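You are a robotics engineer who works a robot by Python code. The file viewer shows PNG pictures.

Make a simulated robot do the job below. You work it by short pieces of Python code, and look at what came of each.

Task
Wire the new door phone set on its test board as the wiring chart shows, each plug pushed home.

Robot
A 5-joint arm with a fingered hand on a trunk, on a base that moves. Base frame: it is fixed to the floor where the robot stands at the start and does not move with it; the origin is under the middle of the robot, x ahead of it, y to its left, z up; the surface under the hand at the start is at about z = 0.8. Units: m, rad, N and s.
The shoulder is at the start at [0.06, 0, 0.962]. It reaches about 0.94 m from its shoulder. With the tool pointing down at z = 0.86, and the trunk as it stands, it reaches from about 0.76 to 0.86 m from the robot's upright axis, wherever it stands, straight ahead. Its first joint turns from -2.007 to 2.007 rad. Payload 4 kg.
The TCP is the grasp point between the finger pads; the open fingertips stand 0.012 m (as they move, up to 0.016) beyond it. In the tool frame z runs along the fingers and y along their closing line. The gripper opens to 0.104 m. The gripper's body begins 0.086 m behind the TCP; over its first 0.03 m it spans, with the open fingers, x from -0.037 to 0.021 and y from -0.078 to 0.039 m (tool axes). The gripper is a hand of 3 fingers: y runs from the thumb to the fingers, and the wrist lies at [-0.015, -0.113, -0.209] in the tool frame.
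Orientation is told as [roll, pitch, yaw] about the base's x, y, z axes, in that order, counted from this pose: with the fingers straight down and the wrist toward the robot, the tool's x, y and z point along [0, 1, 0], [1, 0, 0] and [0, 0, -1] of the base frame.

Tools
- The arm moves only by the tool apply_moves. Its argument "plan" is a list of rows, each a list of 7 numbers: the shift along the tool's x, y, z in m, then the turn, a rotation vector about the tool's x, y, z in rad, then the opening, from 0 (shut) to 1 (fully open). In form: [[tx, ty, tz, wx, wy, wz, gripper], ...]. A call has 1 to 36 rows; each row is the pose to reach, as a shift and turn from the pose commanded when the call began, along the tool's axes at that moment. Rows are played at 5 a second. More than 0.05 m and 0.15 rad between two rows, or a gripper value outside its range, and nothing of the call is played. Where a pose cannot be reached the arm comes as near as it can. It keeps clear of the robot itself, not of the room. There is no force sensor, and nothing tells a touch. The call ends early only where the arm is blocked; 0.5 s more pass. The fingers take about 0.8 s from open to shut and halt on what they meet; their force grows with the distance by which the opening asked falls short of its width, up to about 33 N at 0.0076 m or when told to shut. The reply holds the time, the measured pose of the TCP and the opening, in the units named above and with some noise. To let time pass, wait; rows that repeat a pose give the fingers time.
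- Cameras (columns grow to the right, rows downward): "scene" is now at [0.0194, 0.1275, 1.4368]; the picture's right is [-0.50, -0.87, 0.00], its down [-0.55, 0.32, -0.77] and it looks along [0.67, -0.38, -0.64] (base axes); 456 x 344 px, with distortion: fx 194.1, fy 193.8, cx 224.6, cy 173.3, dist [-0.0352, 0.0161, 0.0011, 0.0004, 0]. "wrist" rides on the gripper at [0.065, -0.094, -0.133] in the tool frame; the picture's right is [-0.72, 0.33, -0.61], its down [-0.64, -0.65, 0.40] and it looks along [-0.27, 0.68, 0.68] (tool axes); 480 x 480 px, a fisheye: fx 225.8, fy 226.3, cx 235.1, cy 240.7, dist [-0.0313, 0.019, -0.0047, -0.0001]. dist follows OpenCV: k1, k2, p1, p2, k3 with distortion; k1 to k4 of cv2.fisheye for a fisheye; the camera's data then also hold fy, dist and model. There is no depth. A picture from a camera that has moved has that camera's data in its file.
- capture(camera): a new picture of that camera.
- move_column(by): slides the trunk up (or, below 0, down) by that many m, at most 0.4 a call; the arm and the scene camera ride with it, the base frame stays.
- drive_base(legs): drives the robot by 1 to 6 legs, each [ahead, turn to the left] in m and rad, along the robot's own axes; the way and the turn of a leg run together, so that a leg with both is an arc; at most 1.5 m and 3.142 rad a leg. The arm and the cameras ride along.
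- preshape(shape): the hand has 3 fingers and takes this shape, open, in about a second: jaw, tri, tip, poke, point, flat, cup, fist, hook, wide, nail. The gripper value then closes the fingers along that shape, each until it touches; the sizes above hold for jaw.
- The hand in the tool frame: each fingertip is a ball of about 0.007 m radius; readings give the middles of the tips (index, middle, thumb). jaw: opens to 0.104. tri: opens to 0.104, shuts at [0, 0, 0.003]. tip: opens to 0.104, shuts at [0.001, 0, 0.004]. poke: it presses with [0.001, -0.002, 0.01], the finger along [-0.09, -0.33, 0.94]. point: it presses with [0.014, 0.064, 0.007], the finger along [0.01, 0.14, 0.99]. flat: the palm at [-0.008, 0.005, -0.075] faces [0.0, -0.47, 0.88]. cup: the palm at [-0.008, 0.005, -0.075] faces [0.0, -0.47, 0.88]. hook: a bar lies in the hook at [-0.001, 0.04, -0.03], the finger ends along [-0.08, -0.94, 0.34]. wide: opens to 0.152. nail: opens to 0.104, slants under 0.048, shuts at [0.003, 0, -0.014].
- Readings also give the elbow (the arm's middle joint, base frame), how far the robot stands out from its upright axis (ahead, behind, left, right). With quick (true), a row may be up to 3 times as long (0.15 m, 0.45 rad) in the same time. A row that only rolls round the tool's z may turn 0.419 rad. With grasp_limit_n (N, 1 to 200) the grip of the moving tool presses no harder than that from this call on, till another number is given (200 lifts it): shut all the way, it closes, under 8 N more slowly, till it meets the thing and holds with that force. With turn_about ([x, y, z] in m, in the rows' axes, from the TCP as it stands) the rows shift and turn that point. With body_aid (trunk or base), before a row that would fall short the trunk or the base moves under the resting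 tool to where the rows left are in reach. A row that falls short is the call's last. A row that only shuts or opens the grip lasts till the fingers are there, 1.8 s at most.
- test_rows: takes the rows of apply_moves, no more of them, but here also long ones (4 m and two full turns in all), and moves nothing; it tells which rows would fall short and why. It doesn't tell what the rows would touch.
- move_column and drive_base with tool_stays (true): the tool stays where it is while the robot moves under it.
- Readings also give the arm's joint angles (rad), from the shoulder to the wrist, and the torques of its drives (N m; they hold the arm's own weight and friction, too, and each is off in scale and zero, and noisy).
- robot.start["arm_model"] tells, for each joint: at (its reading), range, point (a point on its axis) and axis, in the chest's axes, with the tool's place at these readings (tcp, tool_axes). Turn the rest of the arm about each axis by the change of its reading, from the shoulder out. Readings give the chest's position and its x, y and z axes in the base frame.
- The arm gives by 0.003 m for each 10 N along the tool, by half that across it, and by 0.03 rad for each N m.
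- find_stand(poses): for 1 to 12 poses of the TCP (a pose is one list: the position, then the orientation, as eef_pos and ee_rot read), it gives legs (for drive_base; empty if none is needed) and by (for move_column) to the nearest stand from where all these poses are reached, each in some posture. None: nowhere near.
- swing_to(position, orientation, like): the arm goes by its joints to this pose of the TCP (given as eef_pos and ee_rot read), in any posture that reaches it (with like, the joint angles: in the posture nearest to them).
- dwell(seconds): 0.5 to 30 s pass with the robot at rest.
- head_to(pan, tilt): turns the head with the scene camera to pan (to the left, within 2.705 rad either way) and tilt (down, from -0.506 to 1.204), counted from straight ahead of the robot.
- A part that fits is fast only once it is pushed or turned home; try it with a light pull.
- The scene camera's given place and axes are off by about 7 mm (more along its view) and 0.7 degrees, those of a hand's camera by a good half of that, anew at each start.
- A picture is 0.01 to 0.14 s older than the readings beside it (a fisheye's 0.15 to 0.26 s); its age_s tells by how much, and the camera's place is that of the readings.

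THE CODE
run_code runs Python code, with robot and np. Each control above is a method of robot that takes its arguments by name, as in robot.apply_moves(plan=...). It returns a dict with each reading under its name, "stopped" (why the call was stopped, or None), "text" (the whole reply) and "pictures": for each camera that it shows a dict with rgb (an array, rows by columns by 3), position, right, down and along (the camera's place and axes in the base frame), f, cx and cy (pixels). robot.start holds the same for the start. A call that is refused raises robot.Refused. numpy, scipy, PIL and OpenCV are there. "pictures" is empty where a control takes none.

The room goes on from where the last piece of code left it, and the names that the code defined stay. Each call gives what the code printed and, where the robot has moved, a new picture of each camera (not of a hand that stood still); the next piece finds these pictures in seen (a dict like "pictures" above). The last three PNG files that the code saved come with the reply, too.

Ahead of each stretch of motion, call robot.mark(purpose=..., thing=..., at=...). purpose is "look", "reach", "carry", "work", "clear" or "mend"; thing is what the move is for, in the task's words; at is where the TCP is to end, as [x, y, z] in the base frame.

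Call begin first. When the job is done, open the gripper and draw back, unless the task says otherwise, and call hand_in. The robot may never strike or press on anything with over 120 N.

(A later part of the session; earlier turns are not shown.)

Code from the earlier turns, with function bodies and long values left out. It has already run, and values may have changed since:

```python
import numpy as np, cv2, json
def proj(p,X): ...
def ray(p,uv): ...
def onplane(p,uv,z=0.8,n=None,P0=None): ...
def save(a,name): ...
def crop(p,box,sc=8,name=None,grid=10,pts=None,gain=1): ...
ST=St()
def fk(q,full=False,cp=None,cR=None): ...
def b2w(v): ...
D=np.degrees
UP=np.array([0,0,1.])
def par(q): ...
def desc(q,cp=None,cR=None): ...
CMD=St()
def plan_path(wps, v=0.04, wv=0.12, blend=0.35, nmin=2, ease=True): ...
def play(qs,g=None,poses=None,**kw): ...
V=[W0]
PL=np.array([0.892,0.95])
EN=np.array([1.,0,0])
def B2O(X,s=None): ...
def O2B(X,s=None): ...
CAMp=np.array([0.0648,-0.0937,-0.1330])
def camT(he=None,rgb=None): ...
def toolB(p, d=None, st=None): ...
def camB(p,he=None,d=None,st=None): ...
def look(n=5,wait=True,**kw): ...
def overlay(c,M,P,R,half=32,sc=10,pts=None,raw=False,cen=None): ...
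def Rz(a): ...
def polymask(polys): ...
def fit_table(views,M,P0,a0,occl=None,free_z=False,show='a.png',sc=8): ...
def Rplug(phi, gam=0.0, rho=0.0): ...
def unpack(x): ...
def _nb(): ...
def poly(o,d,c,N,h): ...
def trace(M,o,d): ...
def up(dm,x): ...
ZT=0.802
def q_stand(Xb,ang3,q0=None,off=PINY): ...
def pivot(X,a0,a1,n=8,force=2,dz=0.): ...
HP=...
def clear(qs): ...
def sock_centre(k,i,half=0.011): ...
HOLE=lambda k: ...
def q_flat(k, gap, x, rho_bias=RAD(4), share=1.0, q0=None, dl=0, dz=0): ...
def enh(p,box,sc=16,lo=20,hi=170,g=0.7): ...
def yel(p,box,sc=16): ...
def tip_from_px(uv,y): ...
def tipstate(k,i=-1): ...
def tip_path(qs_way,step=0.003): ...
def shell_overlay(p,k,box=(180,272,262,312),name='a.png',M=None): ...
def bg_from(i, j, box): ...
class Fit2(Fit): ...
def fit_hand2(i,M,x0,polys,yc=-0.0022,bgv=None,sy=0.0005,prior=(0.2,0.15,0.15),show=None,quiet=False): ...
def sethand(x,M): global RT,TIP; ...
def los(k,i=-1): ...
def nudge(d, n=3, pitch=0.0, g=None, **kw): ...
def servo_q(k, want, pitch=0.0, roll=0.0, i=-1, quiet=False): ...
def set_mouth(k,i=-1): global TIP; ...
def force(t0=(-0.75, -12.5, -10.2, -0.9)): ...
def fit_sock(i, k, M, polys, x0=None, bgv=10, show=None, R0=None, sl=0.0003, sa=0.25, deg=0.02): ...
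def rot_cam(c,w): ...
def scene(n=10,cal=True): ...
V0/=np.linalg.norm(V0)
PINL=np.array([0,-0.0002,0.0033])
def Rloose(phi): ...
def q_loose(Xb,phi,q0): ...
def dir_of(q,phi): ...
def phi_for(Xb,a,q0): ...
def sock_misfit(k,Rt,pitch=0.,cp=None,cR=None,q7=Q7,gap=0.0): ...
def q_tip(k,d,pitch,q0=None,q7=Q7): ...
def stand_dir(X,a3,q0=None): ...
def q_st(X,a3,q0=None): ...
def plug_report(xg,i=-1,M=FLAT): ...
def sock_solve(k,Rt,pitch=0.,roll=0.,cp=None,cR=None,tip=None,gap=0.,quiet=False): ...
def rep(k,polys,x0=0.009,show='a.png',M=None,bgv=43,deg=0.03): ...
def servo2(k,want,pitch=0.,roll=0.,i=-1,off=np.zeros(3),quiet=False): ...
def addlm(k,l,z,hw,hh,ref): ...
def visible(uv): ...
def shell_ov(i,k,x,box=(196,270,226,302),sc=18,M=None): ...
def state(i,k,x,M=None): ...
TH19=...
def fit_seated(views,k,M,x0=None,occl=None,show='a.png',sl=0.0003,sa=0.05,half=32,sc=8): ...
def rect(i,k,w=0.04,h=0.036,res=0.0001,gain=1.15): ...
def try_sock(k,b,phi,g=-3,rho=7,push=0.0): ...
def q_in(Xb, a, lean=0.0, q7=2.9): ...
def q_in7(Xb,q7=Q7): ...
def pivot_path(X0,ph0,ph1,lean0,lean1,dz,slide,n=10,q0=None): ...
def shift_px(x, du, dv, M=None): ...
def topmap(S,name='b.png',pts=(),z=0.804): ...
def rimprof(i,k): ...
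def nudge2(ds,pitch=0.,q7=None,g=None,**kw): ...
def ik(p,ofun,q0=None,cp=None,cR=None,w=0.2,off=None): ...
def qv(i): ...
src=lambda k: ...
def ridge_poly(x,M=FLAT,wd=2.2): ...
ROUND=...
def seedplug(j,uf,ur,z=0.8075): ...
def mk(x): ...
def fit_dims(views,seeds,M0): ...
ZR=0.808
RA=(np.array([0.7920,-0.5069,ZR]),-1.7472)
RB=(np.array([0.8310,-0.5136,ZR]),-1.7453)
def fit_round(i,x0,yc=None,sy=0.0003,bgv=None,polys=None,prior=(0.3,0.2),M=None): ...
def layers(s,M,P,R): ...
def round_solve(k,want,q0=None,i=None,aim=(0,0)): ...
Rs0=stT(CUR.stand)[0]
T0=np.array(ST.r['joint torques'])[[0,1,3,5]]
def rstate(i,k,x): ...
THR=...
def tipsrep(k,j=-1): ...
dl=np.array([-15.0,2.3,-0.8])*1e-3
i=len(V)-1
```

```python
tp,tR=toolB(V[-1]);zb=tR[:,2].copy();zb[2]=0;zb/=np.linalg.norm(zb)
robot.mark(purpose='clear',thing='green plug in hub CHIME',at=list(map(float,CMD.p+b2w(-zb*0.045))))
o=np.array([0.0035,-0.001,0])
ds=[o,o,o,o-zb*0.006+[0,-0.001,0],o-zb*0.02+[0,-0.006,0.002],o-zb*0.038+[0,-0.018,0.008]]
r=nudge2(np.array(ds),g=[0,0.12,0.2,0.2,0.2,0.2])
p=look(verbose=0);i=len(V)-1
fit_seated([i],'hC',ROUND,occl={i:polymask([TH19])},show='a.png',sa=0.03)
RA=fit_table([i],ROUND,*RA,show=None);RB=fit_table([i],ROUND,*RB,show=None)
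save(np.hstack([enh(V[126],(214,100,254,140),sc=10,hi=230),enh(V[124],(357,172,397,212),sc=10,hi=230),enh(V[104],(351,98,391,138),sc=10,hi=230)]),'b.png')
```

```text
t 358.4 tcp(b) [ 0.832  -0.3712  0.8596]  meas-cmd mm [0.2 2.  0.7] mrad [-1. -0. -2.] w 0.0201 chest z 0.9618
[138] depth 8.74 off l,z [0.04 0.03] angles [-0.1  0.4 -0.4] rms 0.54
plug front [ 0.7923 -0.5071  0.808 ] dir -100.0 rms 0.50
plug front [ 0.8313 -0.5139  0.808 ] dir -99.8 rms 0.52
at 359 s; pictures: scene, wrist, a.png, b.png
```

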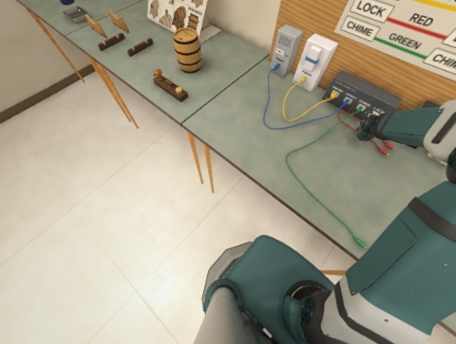

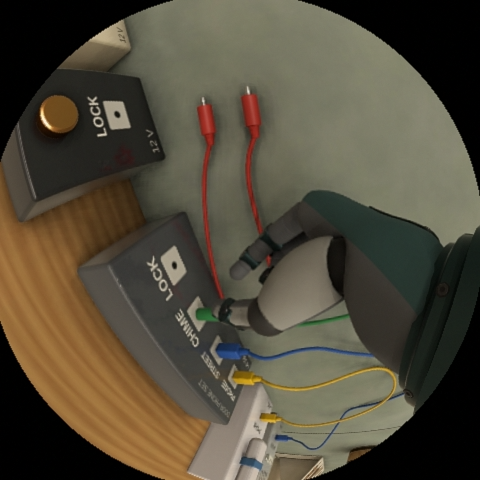

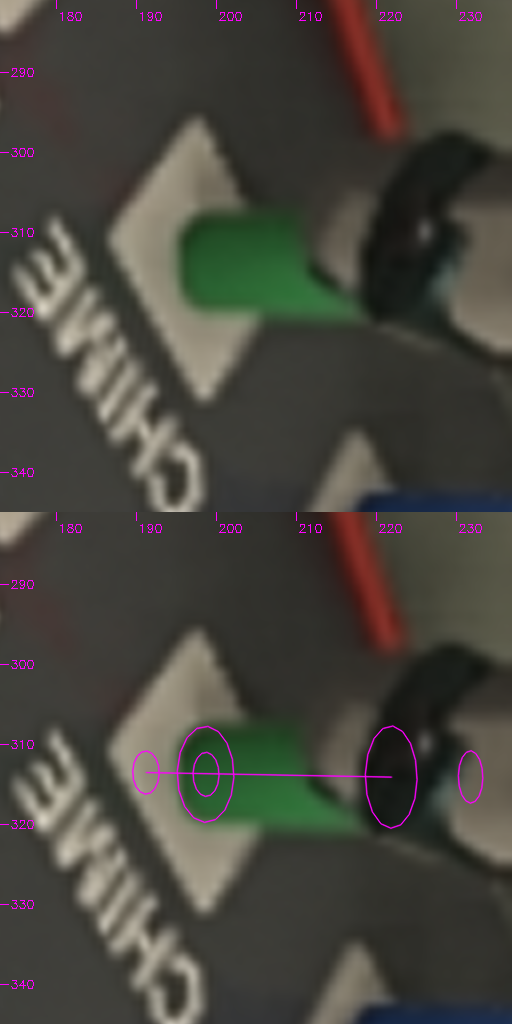

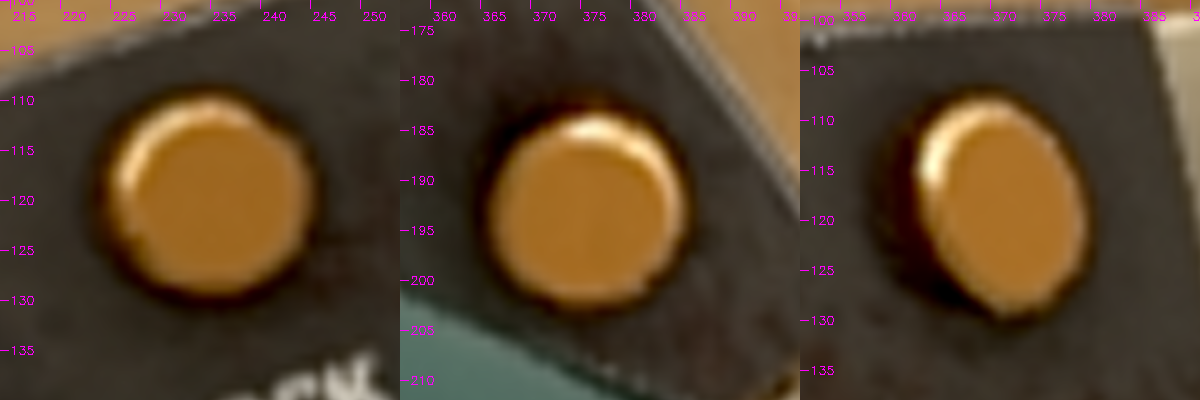

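```python
def tri2(obs):
    A=np.zeros((3,3));b=np.zeros(3)
    for j,uv in obs:
        c=camB(V[j]);d=ray(c,np.array(uv,float))[0];d/=np.linalg.norm(d);Pm=np.eye(3)-np.outer(d,d);A+=Pm;b+=Pm@c['position']
    return np.linalg.solve(A,b)
KN=tri2([(126,(235,119.5)),(124,(375.5,193)),(104,(371.3,118.7)),(138,(59,114.5))]);print('knob',KN.round(4))
c=camB(V[138]);print('lock corners',onplane(c,np.array([[165,158],[143,76],[27,216],[10,130]],float),n=EN,P0=HOLE('lock')).round(3))
def q_out(Xb,a,lean=0.):
    def of(R,q):
        v=Rs0@R@V0;return [v[2]+np.sin(lean),(np.arctan2(-v[1],-v[0])-(a+np.pi/2)+np.pi)%(2*np.pi)-np.pi]
    return ik(B2O(Xb),of,[0,0.7,1.5,0.2,-0.2],off=PINL)[0]
def kclear(qs):
    o=[]
    for q in qs:
        P,R=fk(q);X=np.vstack([O2B(P+HP@R.T)]);C=O2B(P+R@CAMp)
        dd=lambda X:np.hypot(np.maximum(np.hypot(X[:,1]-KN[1],X[:,2]-KN[2])-0.013,0),np.maximum(KN[0]-X[:,0],0)).min()
        o.append(min(dd(X),dd(C[None])-0.025))
    print('to knob mm',(np.array(o)*1e3).round(0))
for nm,Pq,lean in(('A',RA,0),('B',RB,0),('B',RB,np.radians(5))):
    X=Pq[0]-Rz(Pq[1])[:,0]*0.014;X[2]=0.8095
    q=q_out(X,Pq[1],lean);print(nm,desc(q));qq=[q_out(X+UP*h,Pq[1],lean) for h in (0,0.02,0.04)];clear(qq);kclear(qq)
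print(len(HP),HP.min(0),HP.max(0))
for X in ([0.69,-0.60,0.815],[0.73,-0.44,0.815]):
    X=np.array(X);qr=q_st(X,np.radians([62,0,3]),[0,0.6,2.3,-1.0,1.1]);u=Rs0@fk(qr)[1]@Rplug(np.radians(62),np.radians(3))[:,0];a=np.arctan2(u[1],u[0]);print('re-pick',desc(qr),'dir %.0f'%D(a))
    for ps in (3.14,3.3,3.45):
        def of(R,q):
            u=-Rs0@R[:,0];return [q[1]+q[2]+q[3]-ps,np.arctan2(u[1],u[0])-a-0.06]
        q,e=ik(B2O(X),of,[0,0.6,1.6,1.0,-2.2],off=PINL);R=fk(q)[1];print('   ',desc(q),'plug pitch %.0f lean %.0f'%(D(np.arcsin(-R[2,0])),D(np.arcsin((R@V0)[2]))))
```

```text
knob [ 0.8812 -0.5331  0.9109]
lock corners [[ 0.889 -0.484  0.805]
 [ 0.889 -0.584  0.797]
 [ 0.889 -0.478  0.948]
 [ 0.889 -0.531  0.945]]
A q [-0.04  0.54  1.81  0.08  0.25] tcp [ 0.79  -0.495  0.813] tilt 9.3 ytilt 3.0 ydir -11.1 wrist [ 0.659 -0.519  1.01 ] elbow [ 0.381 -0.52   1.233] cam [ 0.699 -0.434  0.949]
over bench mm [ 0. 20. 40.] to face mm [58. 58. 58.]
to knob mm [60. 59. 53.]
B q [-0.03  0.64  1.64  0.15  0.23] tcp [ 0.829 -0.502  0.813] tilt 8.6 ytilt 3.0 ydir -10.9 wrist [ 0.699 -0.524  1.011] elbow [ 0.405 -0.523  1.213] cam [ 0.738 -0.44   0.949]
over bench mm [ 0. 20. 40.] to face mm [19. 19. 19.]
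to knob mm [23. 20. 14.]
B q [-0.03  0.62  1.72  0.    0.23] tcp [ 0.829 -0.502  0.813] tilt 9.5 ytilt 8.0 ydir -11.0 wrist [ 0.681 -0.524  0.999] elbow [ 0.4   -0.523  1.217] cam [ 0.726 -0.44   0.94 ]
over bench mm [ 1. 21. 41.] to face mm [24. 24. 24.]
to knob mm [29. 27. 17.]
11 [-0.037 -0.045 -0.116] [0.024 0.041 0.011]
re-pick q [ 0.2   0.51  2.47 -1.06  1.22] tcp [ 0.682 -0.602  0.817] tilt 62.0 ytilt 3.0 ydir -61.9 wrist [ 0.457 -0.588  0.895] elbow [ 0.367 -0.567  1.24 ] cam [ 0.558 -0.554  0.931] dir 32
    q [ 0.05  0.51  1.71  0.92 -2.25] tcp [ 0.683 -0.598  0.818] tilt -0.1 ytilt -37.1 ydir 124.5 wrist [ 0.675 -0.561  1.053] elbow [ 0.372 -0.537  1.239] cam [ 0.627 -0.631  0.98 ] plug pitch 0 lean 40
    q [ 0.05  0.61  1.54  1.14 -2.25] tcp [ 0.684 -0.598  0.818] tilt 8.3 ytilt -31.0 ydir 128.8 wrist [ 0.713 -0.564  1.052] elbow [ 0.399 -0.539  1.218] cam [ 0.653 -0.633  0.987] plug pitch -7 lean 34
    q [ 0.04  0.72  1.38  1.35 -2.23] tcp [ 0.684 -0.598  0.818] tilt 15.4 ytilt -25.2 ydir 131.2 wrist [ 0.749 -0.566  1.045] elbow [ 0.425 -0.541  1.192] cam [ 0.679 -0.634  0.989] plug pitch -14 lean 28
re-pick q [-0.11  0.56  2.34 -0.97  1.22] tcp [ 0.725 -0.443  0.817] tilt 62.0 ytilt 3.0 ydir -44.5 wrist [ 0.506 -0.497  0.895] elbow [ 0.384 -0.506  1.23 ] cam [ 0.592 -0.435  0.931] dir 49
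    q [-0.25  0.62  1.53  0.99 -2.26] tcp [ 0.725 -0.439  0.818] tilt -0.1 ytilt -37.1 ydir 141.9 wrist [ 0.706 -0.406  1.053] elbow [ 0.396 -0.473  1.216] cam [ 0.681 -0.487  0.98 ] plug pitch 0 lean 40
    q [-0.25  0.73  1.34  1.23 -2.26] tcp [ 0.725 -0.439  0.818] tilt 8.2 ytilt -31.0 ydir 146.2 wrist [ 0.743 -0.398  1.052] elbow [ 0.422 -0.467  1.189] cam [ 0.707 -0.481  0.987] plug pitch -7 lean 34
    q [-0.25  0.85  1.14  1.46 -2.24] tcp [ 0.726 -0.439  0.818] tilt 15.2 ytilt -25.0 ydir 148.5 wrist [ 0.778 -0.39   1.045] elbow [ 0.447 -0.462  1.157] cam [ 0.731 -0.475  0.989] plug pitch -14 lean 28
at 359 s; pictures: none, as the robot has not moved
```

```python
XA=RA[0]-Rz(RA[1])[:,0]*0.014;XA[2]=0.8095;qA=q_out(XA,RA[1]);uA=(Rs0@fk(qA)[1]).T@Rz(RA[1])[:,0];print(uA)
for X in ([0.69,-0.60,0.812],[0.72,-0.44,0.812]):
    X=np.array(X);h=np.arctan2(X[1]+0.523,X[0]-0.174)
    for dlt in (45,55,65):
        for lean in (0,6,12):
            def of(R,q):
                u=Rs0@R@uA;return [(R@V0)[2]-np.sin(np.radians(lean)),np.arctan2(u[1],u[0])-h-np.radians(dlt)]
            q,e=ik(B2O(X),of,[0,0.8,1.3,1.6,-2.5],off=PINL);P,R,J=fk(q,True)
            print(dlt,lean,q.round(2),'e %.4f'%e,'pitch %.0f'%D(np.arcsin((R@uA)[2])),'wrist',O2B(J[3]).round(3),'cam',O2B(P+R@CAMp).round(3))
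    for ph,ln in ((62,3),(55,3),(50,6),(40,3),(30,3)):
        qr=q_st(X,np.radians([ph,0,ln]),[0,0.6,2.3,-1.0,1.1]);u=Rs0@fk(qr)[1]@Rplug(np.radians(ph),np.radians(2))[:,0];print('  re-pick',ph,ln,qr.round(2),'delta %.0f'%D(np.arctan2(u[1],u[0])-h))
```

```text
[-0.98677396  0.00871596 -0.16186777]
45 0 [ 0.05  1.13  0.8   2.   -2.16] e 0.0309 pitch -27 wrist [ 0.844 -0.577  0.982] cam [ 0.752 -0.64   0.966]
45 6 [ 0.05  1.14  0.77  2.   -2.12] e 0.0163 pitch -27 wrist [ 0.847 -0.574  0.986] cam [ 0.754 -0.635  0.97 ]
45 12 [ 0.04  1.15  0.74  2.   -2.09] e 0.0017 pitch -27 wrist [ 0.849 -0.57   0.99 ] cam [ 0.756 -0.63   0.974]
55 0 [ 0.05  1.12  0.81  2.   -2.31] e 0.0183 pitch -22 wrist [ 0.843 -0.577  0.988] cam [ 0.759 -0.647  0.964]
55 6 [ 0.05  1.13  0.78  2.   -2.27] e 0.0040 pitch -23 wrist [ 0.846 -0.573  0.992] cam [ 0.761 -0.642  0.968]
55 12 [ 0.05  1.01  0.96  1.82 -2.3 ] e 0.0000 pitch -18 wrist [ 0.825 -0.571  1.01 ] cam [ 0.744 -0.641  0.976]
65 0 [ 0.05  1.1   0.82  2.   -2.49] e 0.0066 pitch -16 wrist [ 0.841 -0.578  0.995] cam [ 0.767 -0.654  0.96 ]
65 6 [ 0.05  1.03  0.92  1.89 -2.49] e 0.0000 pitch -14 wrist [ 0.829 -0.576  1.008] cam [ 0.757 -0.652  0.968]
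65 12 [ 0.05  0.9   1.11  1.7  -2.52] e 0.0000 pitch -9 wrist [ 0.802 -0.574  1.024] cam [ 0.738 -0.652  0.975]
  re-pick 62 3 [ 0.2   0.52  2.47 -1.07  1.22] delta 39
  re-pick 55 3 [ 0.2   0.45  2.45 -0.89  1.13] delta 42
  re-pick 50 6 [ 0.2   0.43  2.44 -0.83  1.02] delta 45
  re-pick 40 3 [ 0.19  0.35  2.38 -0.54  0.91] delta 49
  re-pick 30 3 [ 0.19  0.32  2.31 -0.34  0.73] delta 56
45 0 [-0.24  1.18  0.67  2.   -2.21] e 0.0392 pitch -22 wrist [ 0.84  -0.379  0.995] cam [ 0.775 -0.467  0.97 ]
45 6 [-0.25  1.19  0.64  2.   -2.17] e 0.0246 pitch -22 wrist [ 0.842 -0.375  1.   ] cam [ 0.776 -0.462  0.974]
45 12 [-0.25  1.2   0.6   2.   -2.14] e 0.0100 pitch -22 wrist [ 0.843 -0.372  1.004] cam [ 0.776 -0.458  0.977]
55 0 [-0.24  1.17  0.68  2.   -2.36] e 0.0275 pitch -18 wrist [ 0.839 -0.379  1.   ] cam [ 0.784 -0.472  0.967]
55 6 [-0.25  1.18  0.65  2.   -2.33] e 0.0131 pitch -18 wrist [ 0.841 -0.376  1.005] cam [ 0.785 -0.467  0.971]
55 12 [-0.25  1.17  0.65  1.97 -2.3 ] e 0.0000 pitch -17 wrist [ 0.84  -0.373  1.011] cam [ 0.784 -0.464  0.976]
65 0 [-0.24  1.15  0.7   2.   -2.54] e 0.0169 pitch -12 wrist [ 0.838 -0.382  1.005] cam [ 0.795 -0.476  0.963]
65 6 [-0.24  1.16  0.66  2.   -2.51] e 0.0026 pitch -13 wrist [ 0.84  -0.378  1.011] cam [ 0.796 -0.472  0.968]
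65 12 [-0.24  1.03  0.87  1.81 -2.52] e 0.0000 pitch -9 wrist [ 0.82  -0.383  1.024] cam [ 0.781 -0.476  0.975]
  re-pick 62 3 [-0.11  0.56  2.37 -1.    1.22] delta 40
  re-pick 55 3 [-0.11  0.49  2.35 -0.83  1.13] delta 42
  re-pick 50 6 [-0.11  0.47  2.34 -0.77  1.02] delta 45
  re-pick 40 3 [-0.11  0.4   2.27 -0.49  0.91] delta 49
  re-pick 30 3 [-0.11  0.38  2.2  -0.29  0.73] delta 57
at 359 s; pictures: none, as the robot has not moved
```

```python
ql=q_out(XA+UP*0.035,RA[1]);pl_=par(ql);p0=par(ST.q)
w1=np.r_[B2O(np.array([0.80,-0.42,0.88])),p0[3],2.3]
w2=np.r_[B2O(np.array([0.785,-0.485,0.875])),pl_[3],0.6]
qs=plan_path([w1,w2,pl_],v=0.04,wv=0.14);print(len(qs));clear(qs);kclear(qs)
for q in qs[::4]: print(desc(q))
```

```text
20
over bench mm [27. 34. 41. 48. 53. 56. 60. 63. 65. 65. 64. 64. 64. 63. 62. 60. 56. 47.
 39. 35.] to face mm [50. 59. 68. 74. 78. 80. 82. 83. 85. 85. 83. 81. 79. 76. 72. 69. 66. 62.
 59. 58.]
to knob mm [137. 126. 117. 110. 104.  99.  94.  89.  86.  82.  80.  78.  76.  74.
  72.  69.  65.  59.  55.  53.]
q [-0.25  0.54  1.82  0.05  2.79] tcp [ 0.827 -0.38   0.862] tilt 48.0 ytilt -71.6 ydir -105.7 wrist [ 0.644 -0.418  1.01 ] elbow [ 0.374 -0.477  1.235] cam [ 0.746 -0.461  0.994]
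q [-0.16  0.42  1.94  0.05  2.19] tcp [ 0.798 -0.423  0.878] tilt 56.8 ytilt -49.4 ydir -77.8 wrist [ 0.62  -0.466  1.03 ] elbow [ 0.346 -0.5    1.256] cam [ 0.732 -0.474  1.032]
q [-0.1   0.41  1.92  0.08  1.62] tcp [ 0.79  -0.447  0.878] tilt 49.2 ytilt -28.5 ydir -61.5 wrist [ 0.624 -0.492  1.042] elbow [ 0.341 -0.511  1.259] cam [ 0.731 -0.459  1.043]
q [-0.06  0.4   1.88  0.14  1.07] tcp [ 0.785 -0.468  0.876] tilt 36.2 ytilt -11.4 ydir -44.2 wrist [ 0.634 -0.51   1.056] elbow [ 0.341 -0.517  1.259] cam [ 0.722 -0.443  1.038]
q [-0.04  0.43  1.83  0.17  0.53] tcp [ 0.783 -0.488  0.868] tilt 19.2 ytilt -0.1 ydir -23.4 wrist [ 0.646 -0.519  1.061] elbow [ 0.348 -0.521  1.255] cam [ 0.704 -0.435  1.015]
at 359 s; pictures: none, as the robot has not moved
```

```python
robot.mark(purpose='reach',thing='first red plug',at=list(map(float,fk(qA)[0])))
r=play(qs,0.2)
p=look(verbose=1);i=len(V)-1
save(crop(camB(p),(170,240,280,345),9,pts=proj(camB(p),[RA[0],RA[0]-Rz(RA[1])[:,0]*0.0262,RB[0],RB[0]-Rz(RB[1])[:,0]*0.0262])),'a.png')
tp,tR=toolB(p);print((tp+tR@PINL-XA).round(4))
```

```text
t 363.2 tcp(b) [ 0.7906 -0.4944  0.8478]  meas-cmd mm [0.1 0.7 0. ] mrad [ 0. -1.  4.] w 0.0201 chest z 0.9618
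he [-2.8 -1.1  2.6  0.4  5.2  3.1  1.6  1.7  2.1 -0.4] +- [0.2 0.2 0.4 0.5 0.5 0.6] planes [0.8886 0.947 ] [0.5 0.6] sock z 0.8502 stand 1 [ 0.7  0.2 11.9]
 v 139 1 rms 0.00 d [-0.4  0.1 -0.4 -0.4  0.1  0.4]
[-0.0006  0.0007  0.0344]
at 364 s; pictures: scene, wrist, a.png
```

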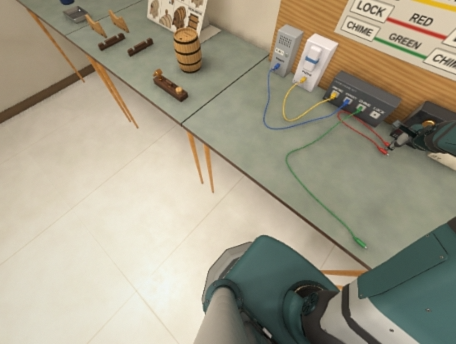

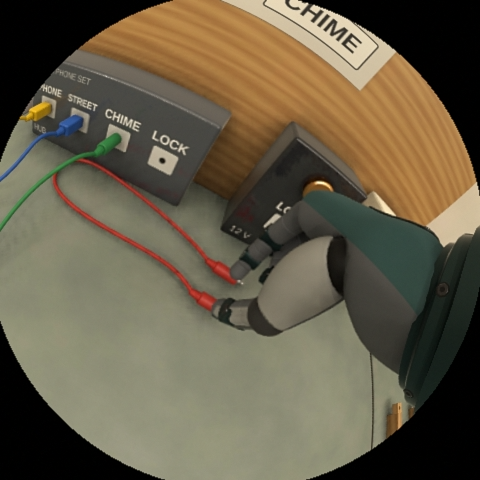

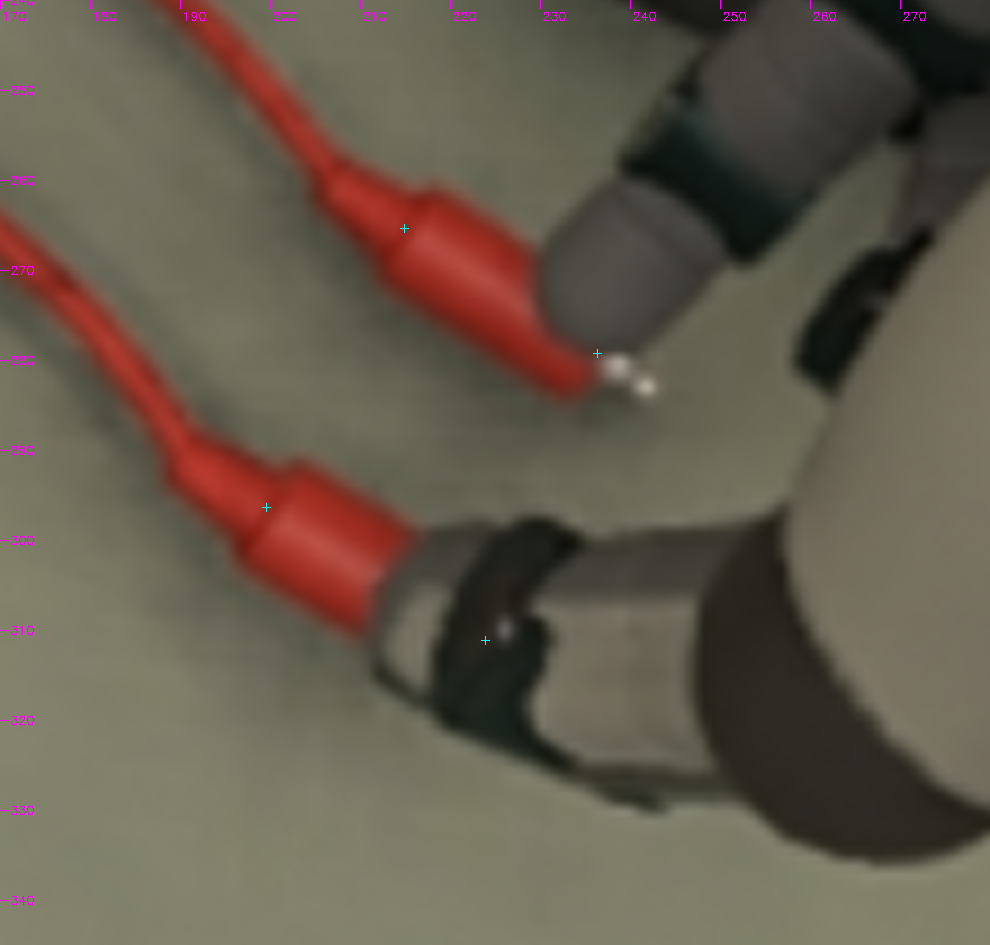

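```python
qg=q_out(XA+[0.0005,-0.0005,-0.0003],RA[1])
qs=plan_path([par(qg)],v=0.016,wv=0.1);print(len(qs))
r=play(qs+[qg],[0.2]*(len(qs)-1)+[0.19,0.0],grasp_limit_n=6)
p=look(verbose=0);i=len(V)-1
tp,tR=toolB(p);print((tp+tR@PINL).round(4),ST.r['fingertips'])
save(crop(camB(p),(180,240,280,335),9,pts=proj(camB(p),[RA[0],RA[0]-Rz(RA[1])[:,0]*0.0262])),'a.png')
def q_lay(X,u_t,dlt,lean):
    h=np.arctan2(X[1]+0.523,X[0]-0.174)
    def of(R,q):
        u=Rs0@R@u_t;return [(R@V0)[2]-np.sin(np.radians(lean)),np.arctan2(u[1],u[0])-h-np.radians(dlt)]
    q,e=ik(B2O(X),of,[0,0.8,1.3,1.6,-2.4],off=PINL);print('lay',q.round(2),'e %.4f'%e,'pitch %.0f'%D(np.arcsin((fk(q)[1]@u_t)[2])));return q
XLA=np.array([0.69,-0.60,0.8125]);qlay=q_lay(XLA,uA,54,12);pa=par(qlay);p0=par(ST.q)
w1=p0.copy();w1[:3]=B2O(np.array([0.77,-0.50,0.86]));w1[4]-=0.15;w1[3]+=0.03
w2=np.r_[B2O(np.array([0.70,-0.56,0.862])),3.05,-1.2]
w3=pa.copy();w3[:3]+=b2w(np.array([-0.005,-0.005,0.035]));w3[4]+=0.15;w3[3]-=0.08
qs=plan_path([w1,w2,w3,pa],v=0.03,wv=0.135);print(len(qs));clear(qs);kclear(qs)
for q in qs[::3]:
    u=Rs0@fk(q)[1]@uA;print(desc(q),'dir %.0f pitch %.0f'%(D(np.arctan2(u[1],u[0])),D(np.arcsin(u[2]))))
```

```text
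4
t 366.0 tcp(b) [ 0.7909 -0.4951  0.8136]  meas-cmd mm [-0.   0.6  1.1] mrad [ 3. -1.  3.] w 0.0069 chest z 0.9618
[ 0.7944 -0.493   0.8096] [[0.0007, 0.0104, 0.0043], [-0.0087, -0.0031, -0.056], [0.0006, -0.0122, 0.0024]]
lay [ 0.05  1.02  0.94  1.84 -2.28] e 0.0000 pitch -19
23
over bench mm [13. 37. 43. 45. 46. 46. 46. 46. 45. 45. 45. 44. 44. 43. 42. 41. 40. 39.
 37. 35. 28. 11.  2.] to face mm [ 64.  76.  82.  84.  85.  88.  91.  96. 103. 109. 116. 124. 116. 106.
  94.  81.  68.  56.  43.  31.  19.  11.   6.]
to knob mm [ 64.  70.  75.  78.  79.  82.  85.  90.  97. 104. 112. 121. 130. 138.
 141. 137. 133. 130. 127. 125. 124. 121. 120.]
q [-0.04  0.51  1.82  0.11  0.21] tcp [ 0.784 -0.497  0.826] tilt 7.7 ytilt 2.9 ydir -9.3 wrist [ 0.655 -0.52   1.025] elbow [ 0.371 -0.521  1.24 ] cam [ 0.692 -0.435  0.961] dir -98 pitch 2
q [-0.03  0.43  1.78  0.36 -0.14] tcp [ 0.753 -0.512  0.859] tilt -4.2 ytilt -4.1 ydir 6.1 wrist [ 0.656 -0.522  1.076] elbow [ 0.347 -0.521  1.256] cam [ 0.661 -0.447  0.993] dir -82 pitch 13
q [-0.03  0.45  1.69  0.59 -0.5 ] tcp [ 0.733 -0.529  0.861] tilt -11.6 ytilt -15.8 ydir 23.3 wrist [ 0.674 -0.524  1.092] elbow [ 0.355 -0.522  1.251] cam [ 0.643 -0.469  0.999] dir -60 pitch 20
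q [-0.02  0.49  1.61  0.8  -0.87] tcp [ 0.713 -0.545  0.861] tilt -11.9 ytilt -27.5 ydir 42.9 wrist [ 0.691 -0.528  1.098] elbow [ 0.365 -0.524  1.244] cam [ 0.63  -0.499  1.008] dir -36 pitch 18
q [-0.01  0.55  1.51  1.03 -1.23] tcp [ 0.698 -0.562  0.86 ] tilt -3.1 ytilt -36.1 ydir 67.5 wrist [ 0.713 -0.534  1.097] elbow [ 0.383 -0.526  1.231] cam [ 0.631 -0.534  1.02 ] dir -14 pitch 10
q [ 0.01  0.67  1.35  1.31 -1.58] tcp [ 0.689 -0.578  0.857] tilt 13.0 ytilt -36.2 ydir 95.9 wrist [ 0.747 -0.545  1.086] elbow [ 0.412 -0.531  1.206] cam [ 0.655 -0.572  1.029] dir 5 pitch -3
q [ 0.03  0.81  1.15  1.6  -1.92] tcp [ 0.684 -0.594  0.852] tilt 25.6 ytilt -25.7 ydir 119.8 wrist [ 0.785 -0.562  1.066] elbow [ 0.445 -0.539  1.168] cam [ 0.693 -0.612  1.027] dir 24 pitch -15
q [ 0.05  0.99  0.96  1.82 -2.24] tcp [ 0.684 -0.6    0.825] tilt 28.4 ytilt -11.1 ydir 135.6 wrist [ 0.818 -0.574  1.02 ] elbow [ 0.476 -0.546  1.118] cam [ 0.734 -0.64   0.988] dir 43 pitch -19
at 366 s; pictures: scene, wrist, a.png
```

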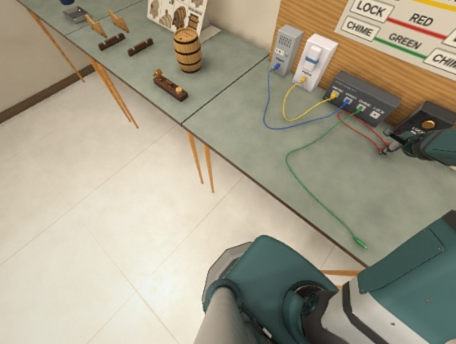

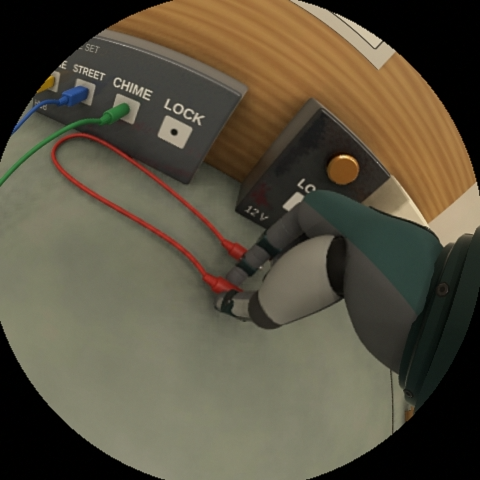

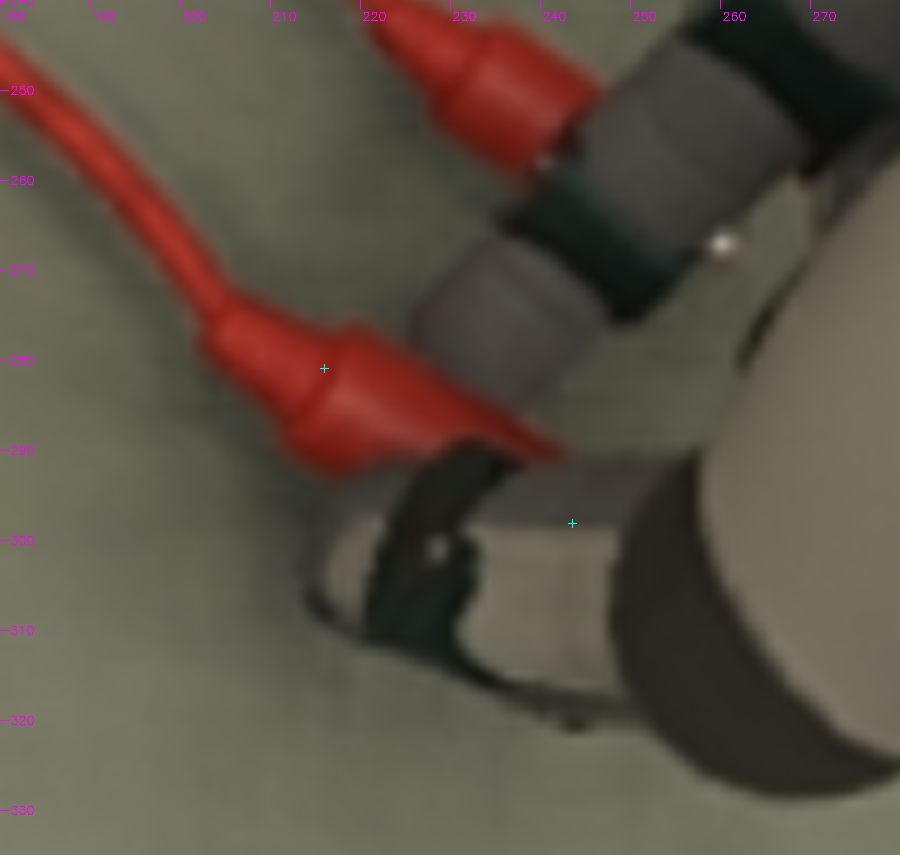

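```python
XLA[2]=0.8132;qlay=q_lay(XLA,uA,54,12);pa=par(qlay)
qs=plan_path([w1,w2,w3,pa],v=0.03,wv=0.135)
robot.mark(purpose='carry',thing='first red plug (turn it round and lay it for the regrip)',at=list(map(float,fk(qlay)[0])))
r=play(qs,0.0)
p=look(verbose=0);i=len(V)-1
tp,tR=toolB(p);print((tp+tR@PINL).round(4),ST.r['fingertips'],ST.r['joint torques'])
save(crop(camB(p),(180,240,280,335),9),'a.png')
```

```text
lay [ 0.05  1.02  0.94  1.84 -2.28] e 0.0000 pitch -19
t 371.5 tcp(b) [ 0.6863 -0.5986  0.8171]  meas-cmd mm [ 1.2 -0.1  1.1] mrad [-1.  3. -0.] w 0.0067 chest z 0.9619
[ 0.6905 -0.6002  0.8134] [[0.0007, 0.0104, 0.0043], [-0.0095, -0.0024, -0.0593], [0.0006, -0.0122, 0.0024]] [-0.95, -13.73, 0.14, -9.29, 0.16, 0.48, 0.06]
at 372 s; pictures: scene, wrist, a.png
```

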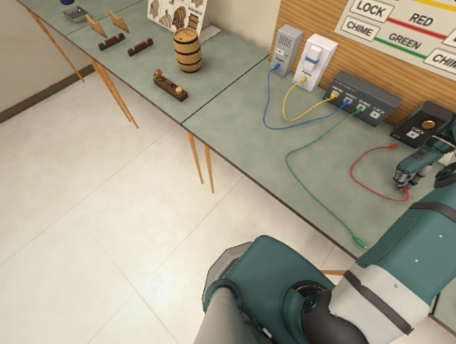

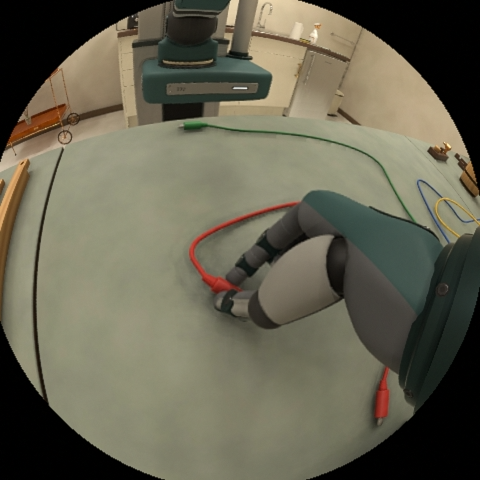

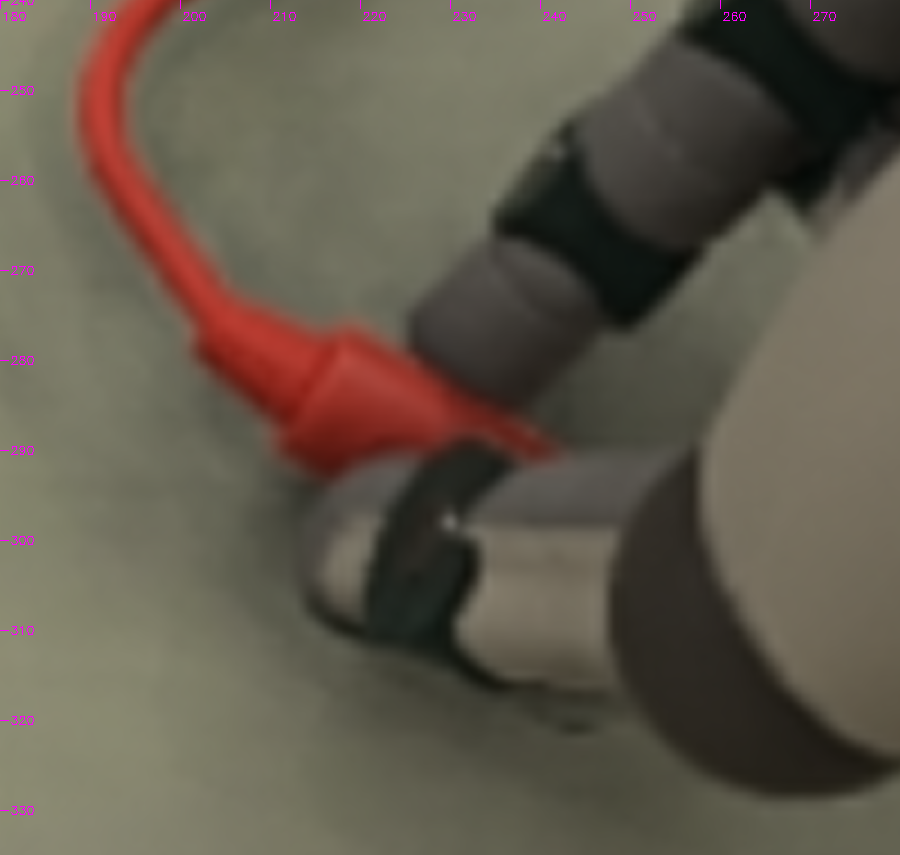

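```python
robot.mark(purpose='clear',thing='first red plug laid ready',at=list(map(float,fk(qlay)[0]+UP*0.04)))
q1_=q_lay(XLA+UP*(-0.0015),uA,54,11);q2_=q_lay(XLA+UP*(-0.0005),uA,54,11)
w3=par(q2_);w3[:3]+=UP*0.035;w3[3]-=0.06
r=play([q1_,q1_,q2_],[0.0,0.13,0.19])
qs=plan_path([w3],v=0.02,wv=0.1)
r=play(qs,0.2)
p=look(verbose=0);i=len(V)-1
S=scene();topmap(S)
```

```text
lay [ 0.05  1.05  0.9   1.88 -2.27] e 0.0000 pitch -20
lay [ 0.05  1.05  0.9   1.88 -2.27] e 0.0000 pitch -20
t 373.5 tcp(b) [ 0.6848 -0.5973  0.8141]  meas-cmd mm [-0.4  1.1 -1.4] mrad [ 1. -5. -1.] w 0.0195 chest z 0.9618
t 374.7 tcp(b) [ 0.6852 -0.5998  0.8514]  meas-cmd mm [-0.  -1.3  0.9] mrad [ 2. -4.  3.] w 0.0206 chest z 0.9618
at 375 s; pictures: scene, wrist, b.png
```

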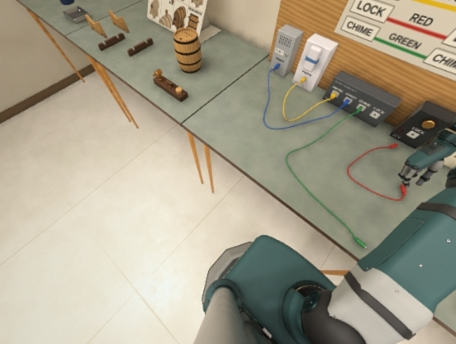

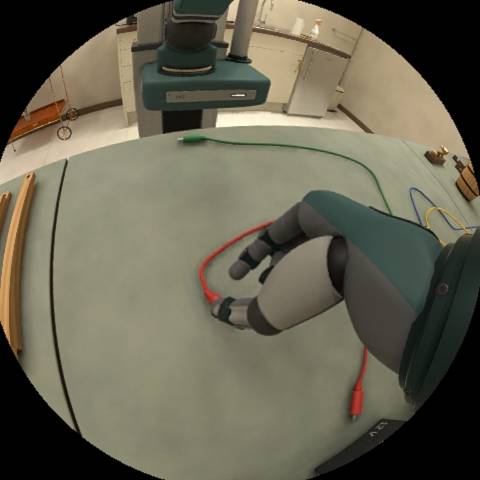

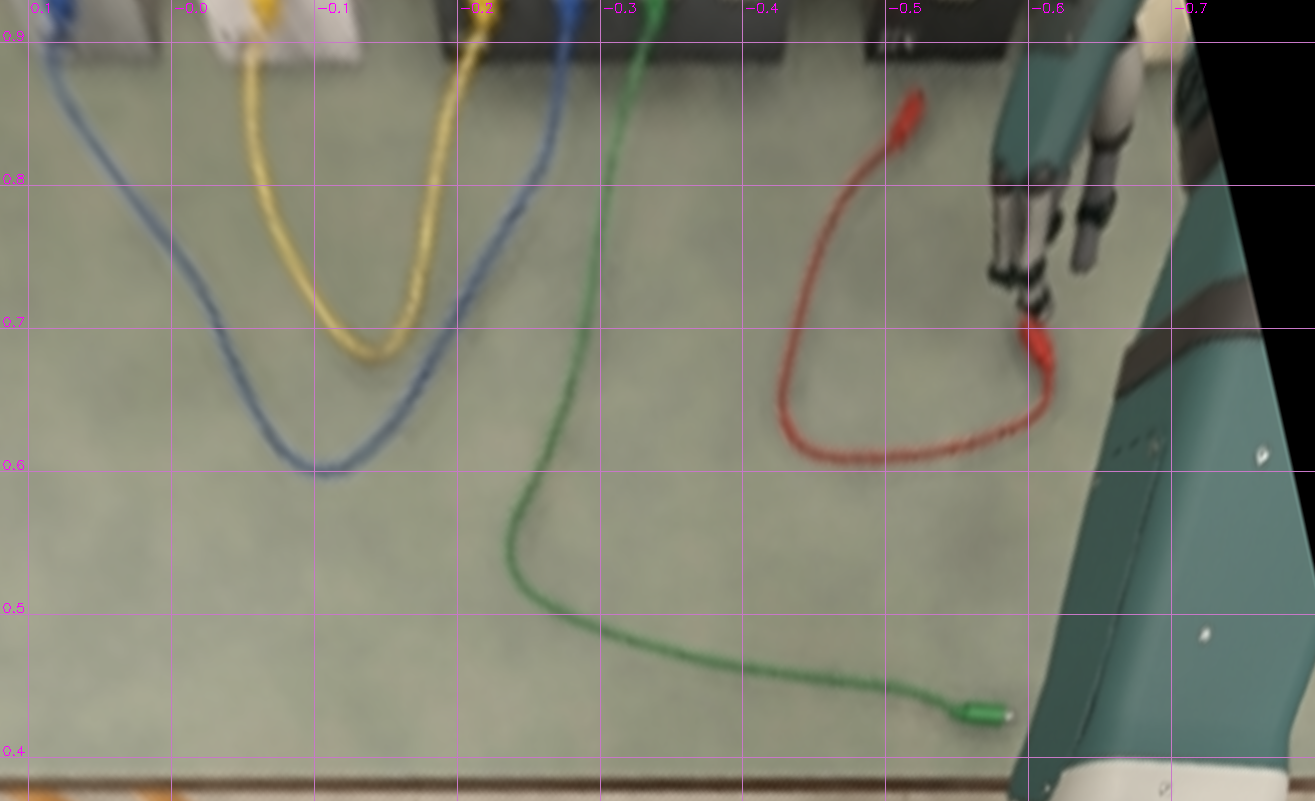

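```python
RB2=seedplug(142,(356.5,414.5),(357.5,396),ZR);print(RB2)
RB2=fit_table([142],ROUND,*RB2[:2],show='a.png')
c=camT();pts=[]
im=crop(V[126],(180,255,280,345),11)
for ph in range(60,181,10):
    u=np.array([np.cos(np.radians(ph)),0,np.sin(np.radians(ph))])
    uv=(proj(c,[PINL+u*0.022,PINL+u*0.0313])-[180,255])*11
    cv2.line(im,tuple(uv[0].astype(int)),tuple(uv[1].astype(int)),(255,0,255),1);cv2.circle(im,tuple(uv[1].astype(int)),33,(0,255,255),1);cv2.putText(im,str(ph),tuple(uv[1].astype(int)),0,0.45,(255,255,0),1)
save(im,'b.png')
for k in ('hL','lock'):
  for ph in (105,110,120,130):
    Rt=Rplug(np.radians(ph),0,0);X=HOLE(k)
    for q70 in (-2.2,2.2):
        q,e=ik(B2O(X),lambda R,q:(Rs0@R@Rt[:,0])[1:],[-0.2,0.7,1.6,0.1,q70],off=PINL+Rt[:,0]*0.03)
        P,R=fk(q);Xh=O2B(P+HP@R.T);cm=O2B(P+R@CAMp)
        if e<1e-4 and q[1]+q[2]+q[3]>1.7: print(k,ph,q.round(2),'over bench %.0f'%((Xh[:,2].min()-ZT)*1e3),'-y elev %.0f'%D(np.arctan2(-R[2,1],(Rs0@R)[1,1])),'los',((X-cm)/(X-cm)[0]).round(2))
```

```text
(array([ 0.85989138, -0.51863398,  0.808     ]), np.float64(-0.4460864195908976), np.float64(0.02154307239585985))
plug front [ 0.8573 -0.5196  0.808 ] dir -30.1 rms 0.36
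hL 105 [-0.27  0.61  1.78 -0.17 -2.32] over bench 16 -y elev 53 los [ 1.    0.44 -0.33]
hL 110 [-0.27  0.61  1.75 -0.1  -2.21] over bench 23 -y elev 49 los [ 1.    0.4  -0.34]
hL 120 [-0.27  0.62  1.66  0.07 -2.02] over bench 34 -y elev 42 los [ 1.    0.34 -0.4 ]
hL 130 [-0.27  0.64  1.54  0.27 -1.87] over bench 38 -y elev 38 los [ 1.    0.29 -0.5 ]
lock 105 [-0.06  0.58  1.84 -0.16 -2.67] over bench 12 -y elev 69 los [ 1.    0.33 -0.43]
lock 110 [-0.06  0.58  1.81 -0.1  -2.54] over bench 17 -y elev 63 los [ 1.    0.31 -0.43]
lock 120 [-0.07  0.58  1.73  0.06 -2.31] over bench 29 -y elev 54 los [ 1.    0.25 -0.46]
lock 130 [-0.07  0.6   1.62  0.26 -2.13] over bench 36 -y elev 47 los [ 1.    0.2  -0.54]
at 375 s; pictures: a.png, b.png
```

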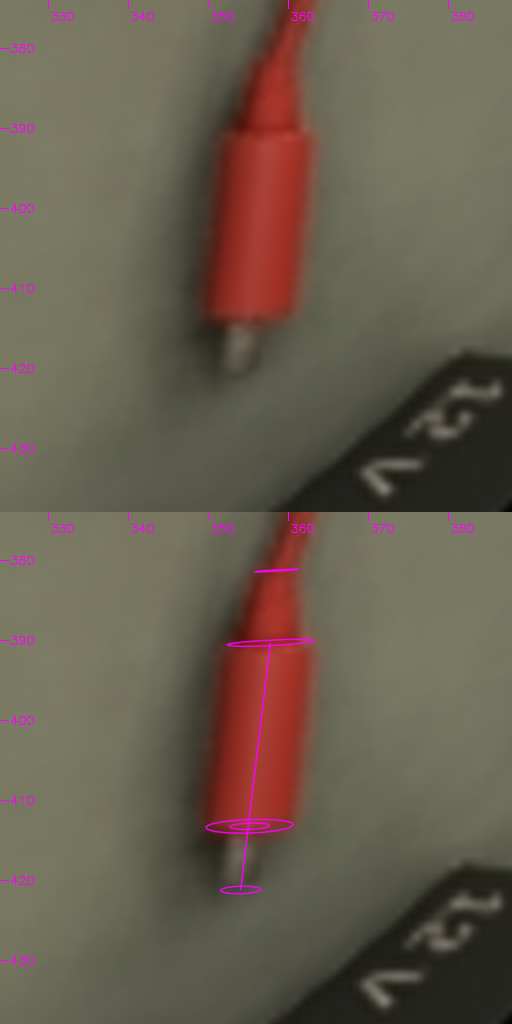

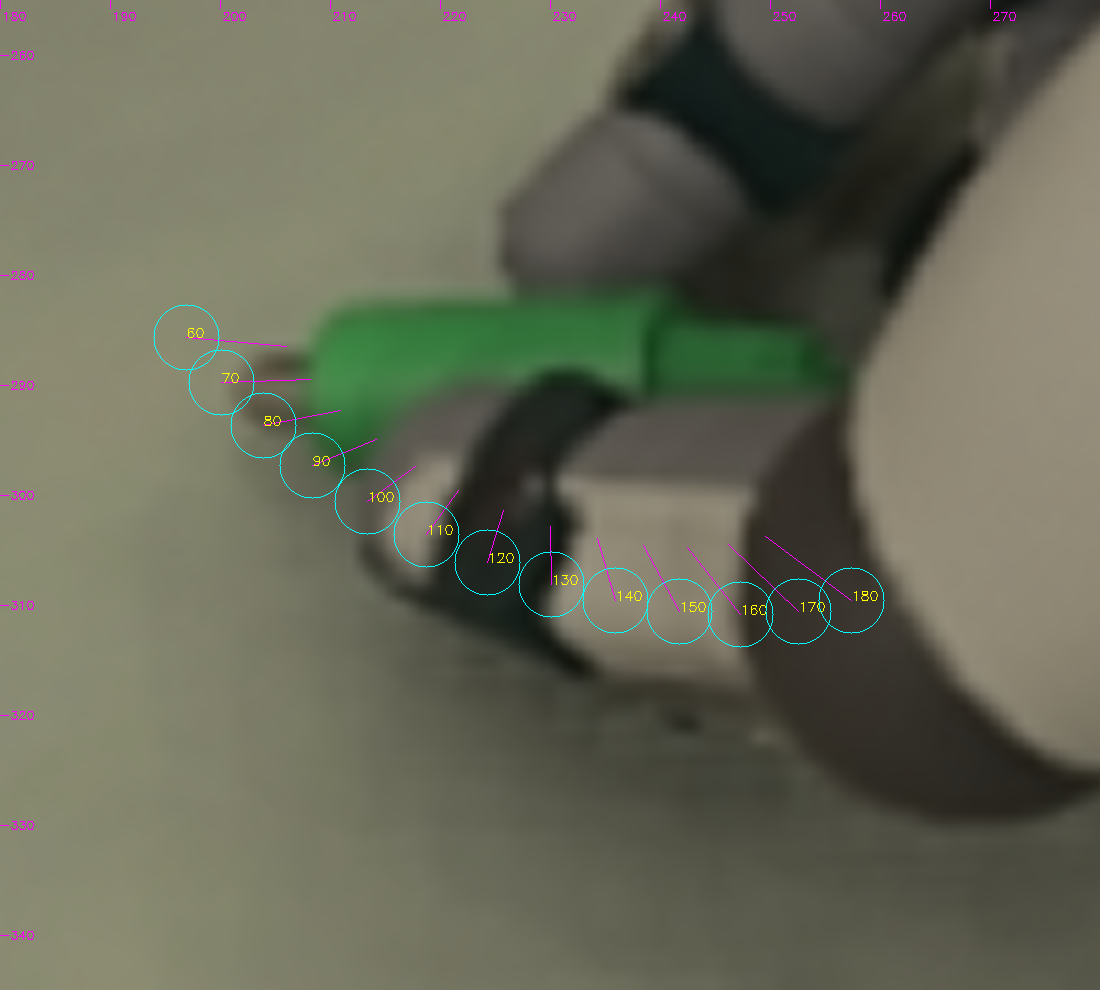

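```python
ims=[]
for ph,back in ((115,0.016),(125,0.016),(115,0.012)):
    Rt=Rplug(np.radians(ph),0,0);ims.append(overlay(camT(rgb=V[123]['rgb']),ROUND,PINL+Rt[:,0]*back+[0,-0.0006,0],Rt,half=26,sc=9,cen=(228,286)))
save(np.hstack(ims),'a.png')
XB=RB2[0]-Rz(RB2[1])[:,0]*0.016;XB[2]=0.809
for ph,ln in ((112,0),(115,0),(115,3),(120,0),(125,0),(130,0)):
    q=q_st(XB,np.radians([ph,0,ln]),[0,0.8,1.7,-0.7,-1.2]);P,R=fk(q);u=Rs0@R@Rplug(np.radians(ph))[:,0]
    X=O2B(P+HP@R.T);print(ph,ln,desc(q),'dir %.0f'%D(np.arctan2(u[1],u[0])),'low %.0f'%((X[:,2].min()-ZT)*1e3),'face %.0f'%((PL[0]-X[:,0].max())*1e3),'V0 tilt %.1f'%D(np.arcsin((R@V0)[2])))
print(HP)
```

```text
BAD ik 1.7528974383118623e-08 [-0.09404324  0.69559125  1.95933565 -0.78023198 -1.3323359 ]
112 0 q [-0.09  0.7   1.96 -0.78 -1.33] tcp [ 0.837 -0.512  0.81 ] tilt -68.0 ytilt -0.0 ydir 54.4 wrist [ 0.617 -0.494  0.903] elbow [ 0.419 -0.506  1.198] cam [ 0.662 -0.502  0.8  ] dir -35 low 3 face 34 V0 tilt 1.2
BAD ik 7.002711743808732e-09 [-0.09277435  0.67885646  1.94747116 -0.71118067 -1.29726037]
115 0 q [-0.09  0.68  1.95 -0.71 -1.3 ] tcp [ 0.837 -0.512  0.81 ] tilt -65.0 ytilt -0.0 ydir 53.7 wrist [ 0.622 -0.495  0.912] elbow [ 0.415 -0.507  1.203] cam [ 0.662 -0.5    0.808] dir -36 low 4 face 34 V0 tilt 1.3
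BAD ik 4.605697601078873e-09 [-0.09433205  0.67017595  1.93853798 -0.66039525 -1.34056071]
115 3 q [-0.09  0.67  1.94 -0.66 -1.34] tcp [ 0.837 -0.512  0.81 ] tilt -65.0 ytilt -3.0 ydir 54.6 wrist [ 0.625 -0.494  0.918] elbow [ 0.413 -0.507  1.205] cam [ 0.662 -0.503  0.813] dir -35 low 3 face 34 V0 tilt 4.3
BAD ik 1.8527149814318022e-09 [-0.09043507  0.65588943  1.92211897 -0.59636721 -1.23644222]
120 0 q [-0.09  0.66  1.92 -0.6  -1.24] tcp [ 0.837 -0.512  0.811] tilt -60.0 ytilt -0.0 ydir 52.3 wrist [ 0.63  -0.495  0.928] elbow [ 0.409 -0.508  1.208] cam [ 0.663 -0.496  0.821] dir -37 low 3 face 34 V0 tilt 1.5
BAD ik 1.1376697973995111e-10 [-0.08777367  0.63920786  1.89037444 -0.48288052 -1.1720343 ]
125 0 q [-0.09  0.64  1.89 -0.48 -1.17] tcp [ 0.837 -0.512  0.811] tilt -55.0 ytilt -0.0 ydir 50.5 wrist [ 0.639 -0.496  0.943] elbow [ 0.405 -0.509  1.212] cam [ 0.664 -0.491  0.834] dir -39 low 3 face 34 V0 tilt 1.8
BAD ik 3.755329380794592e-12 [-0.08473334  0.62874862  1.85304317 -0.37183389 -1.10321973]
130 0 q [-0.08  0.63  1.85 -0.37 -1.1 ] tcp [ 0.837 -0.512  0.811] tilt -50.0 ytilt 0.0 ydir 48.4 wrist [ 0.649 -0.497  0.957] elbow [ 0.403 -0.509  1.214] cam [ 0.667 -0.487  0.847] dir -41 low 2 face 34 V0 tilt 2.0
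[[ 0.     0.017  0.004]
 [ 0.     0.01   0.011]
 [ 0.    -0.022  0.003]
 [-0.019  0.03  -0.03 ]
 [-0.011  0.041 -0.04 ]
 [-0.028  0.039 -0.08 ]
 [ 0.024  0.039 -0.08 ]
 [-0.028  0.03  -0.116]
 [ 0.021  0.03  -0.116]
 [-0.037 -0.045 -0.086]
 [ 0.024  0.025 -0.045]]
at 375 s; pictures: a.png
```

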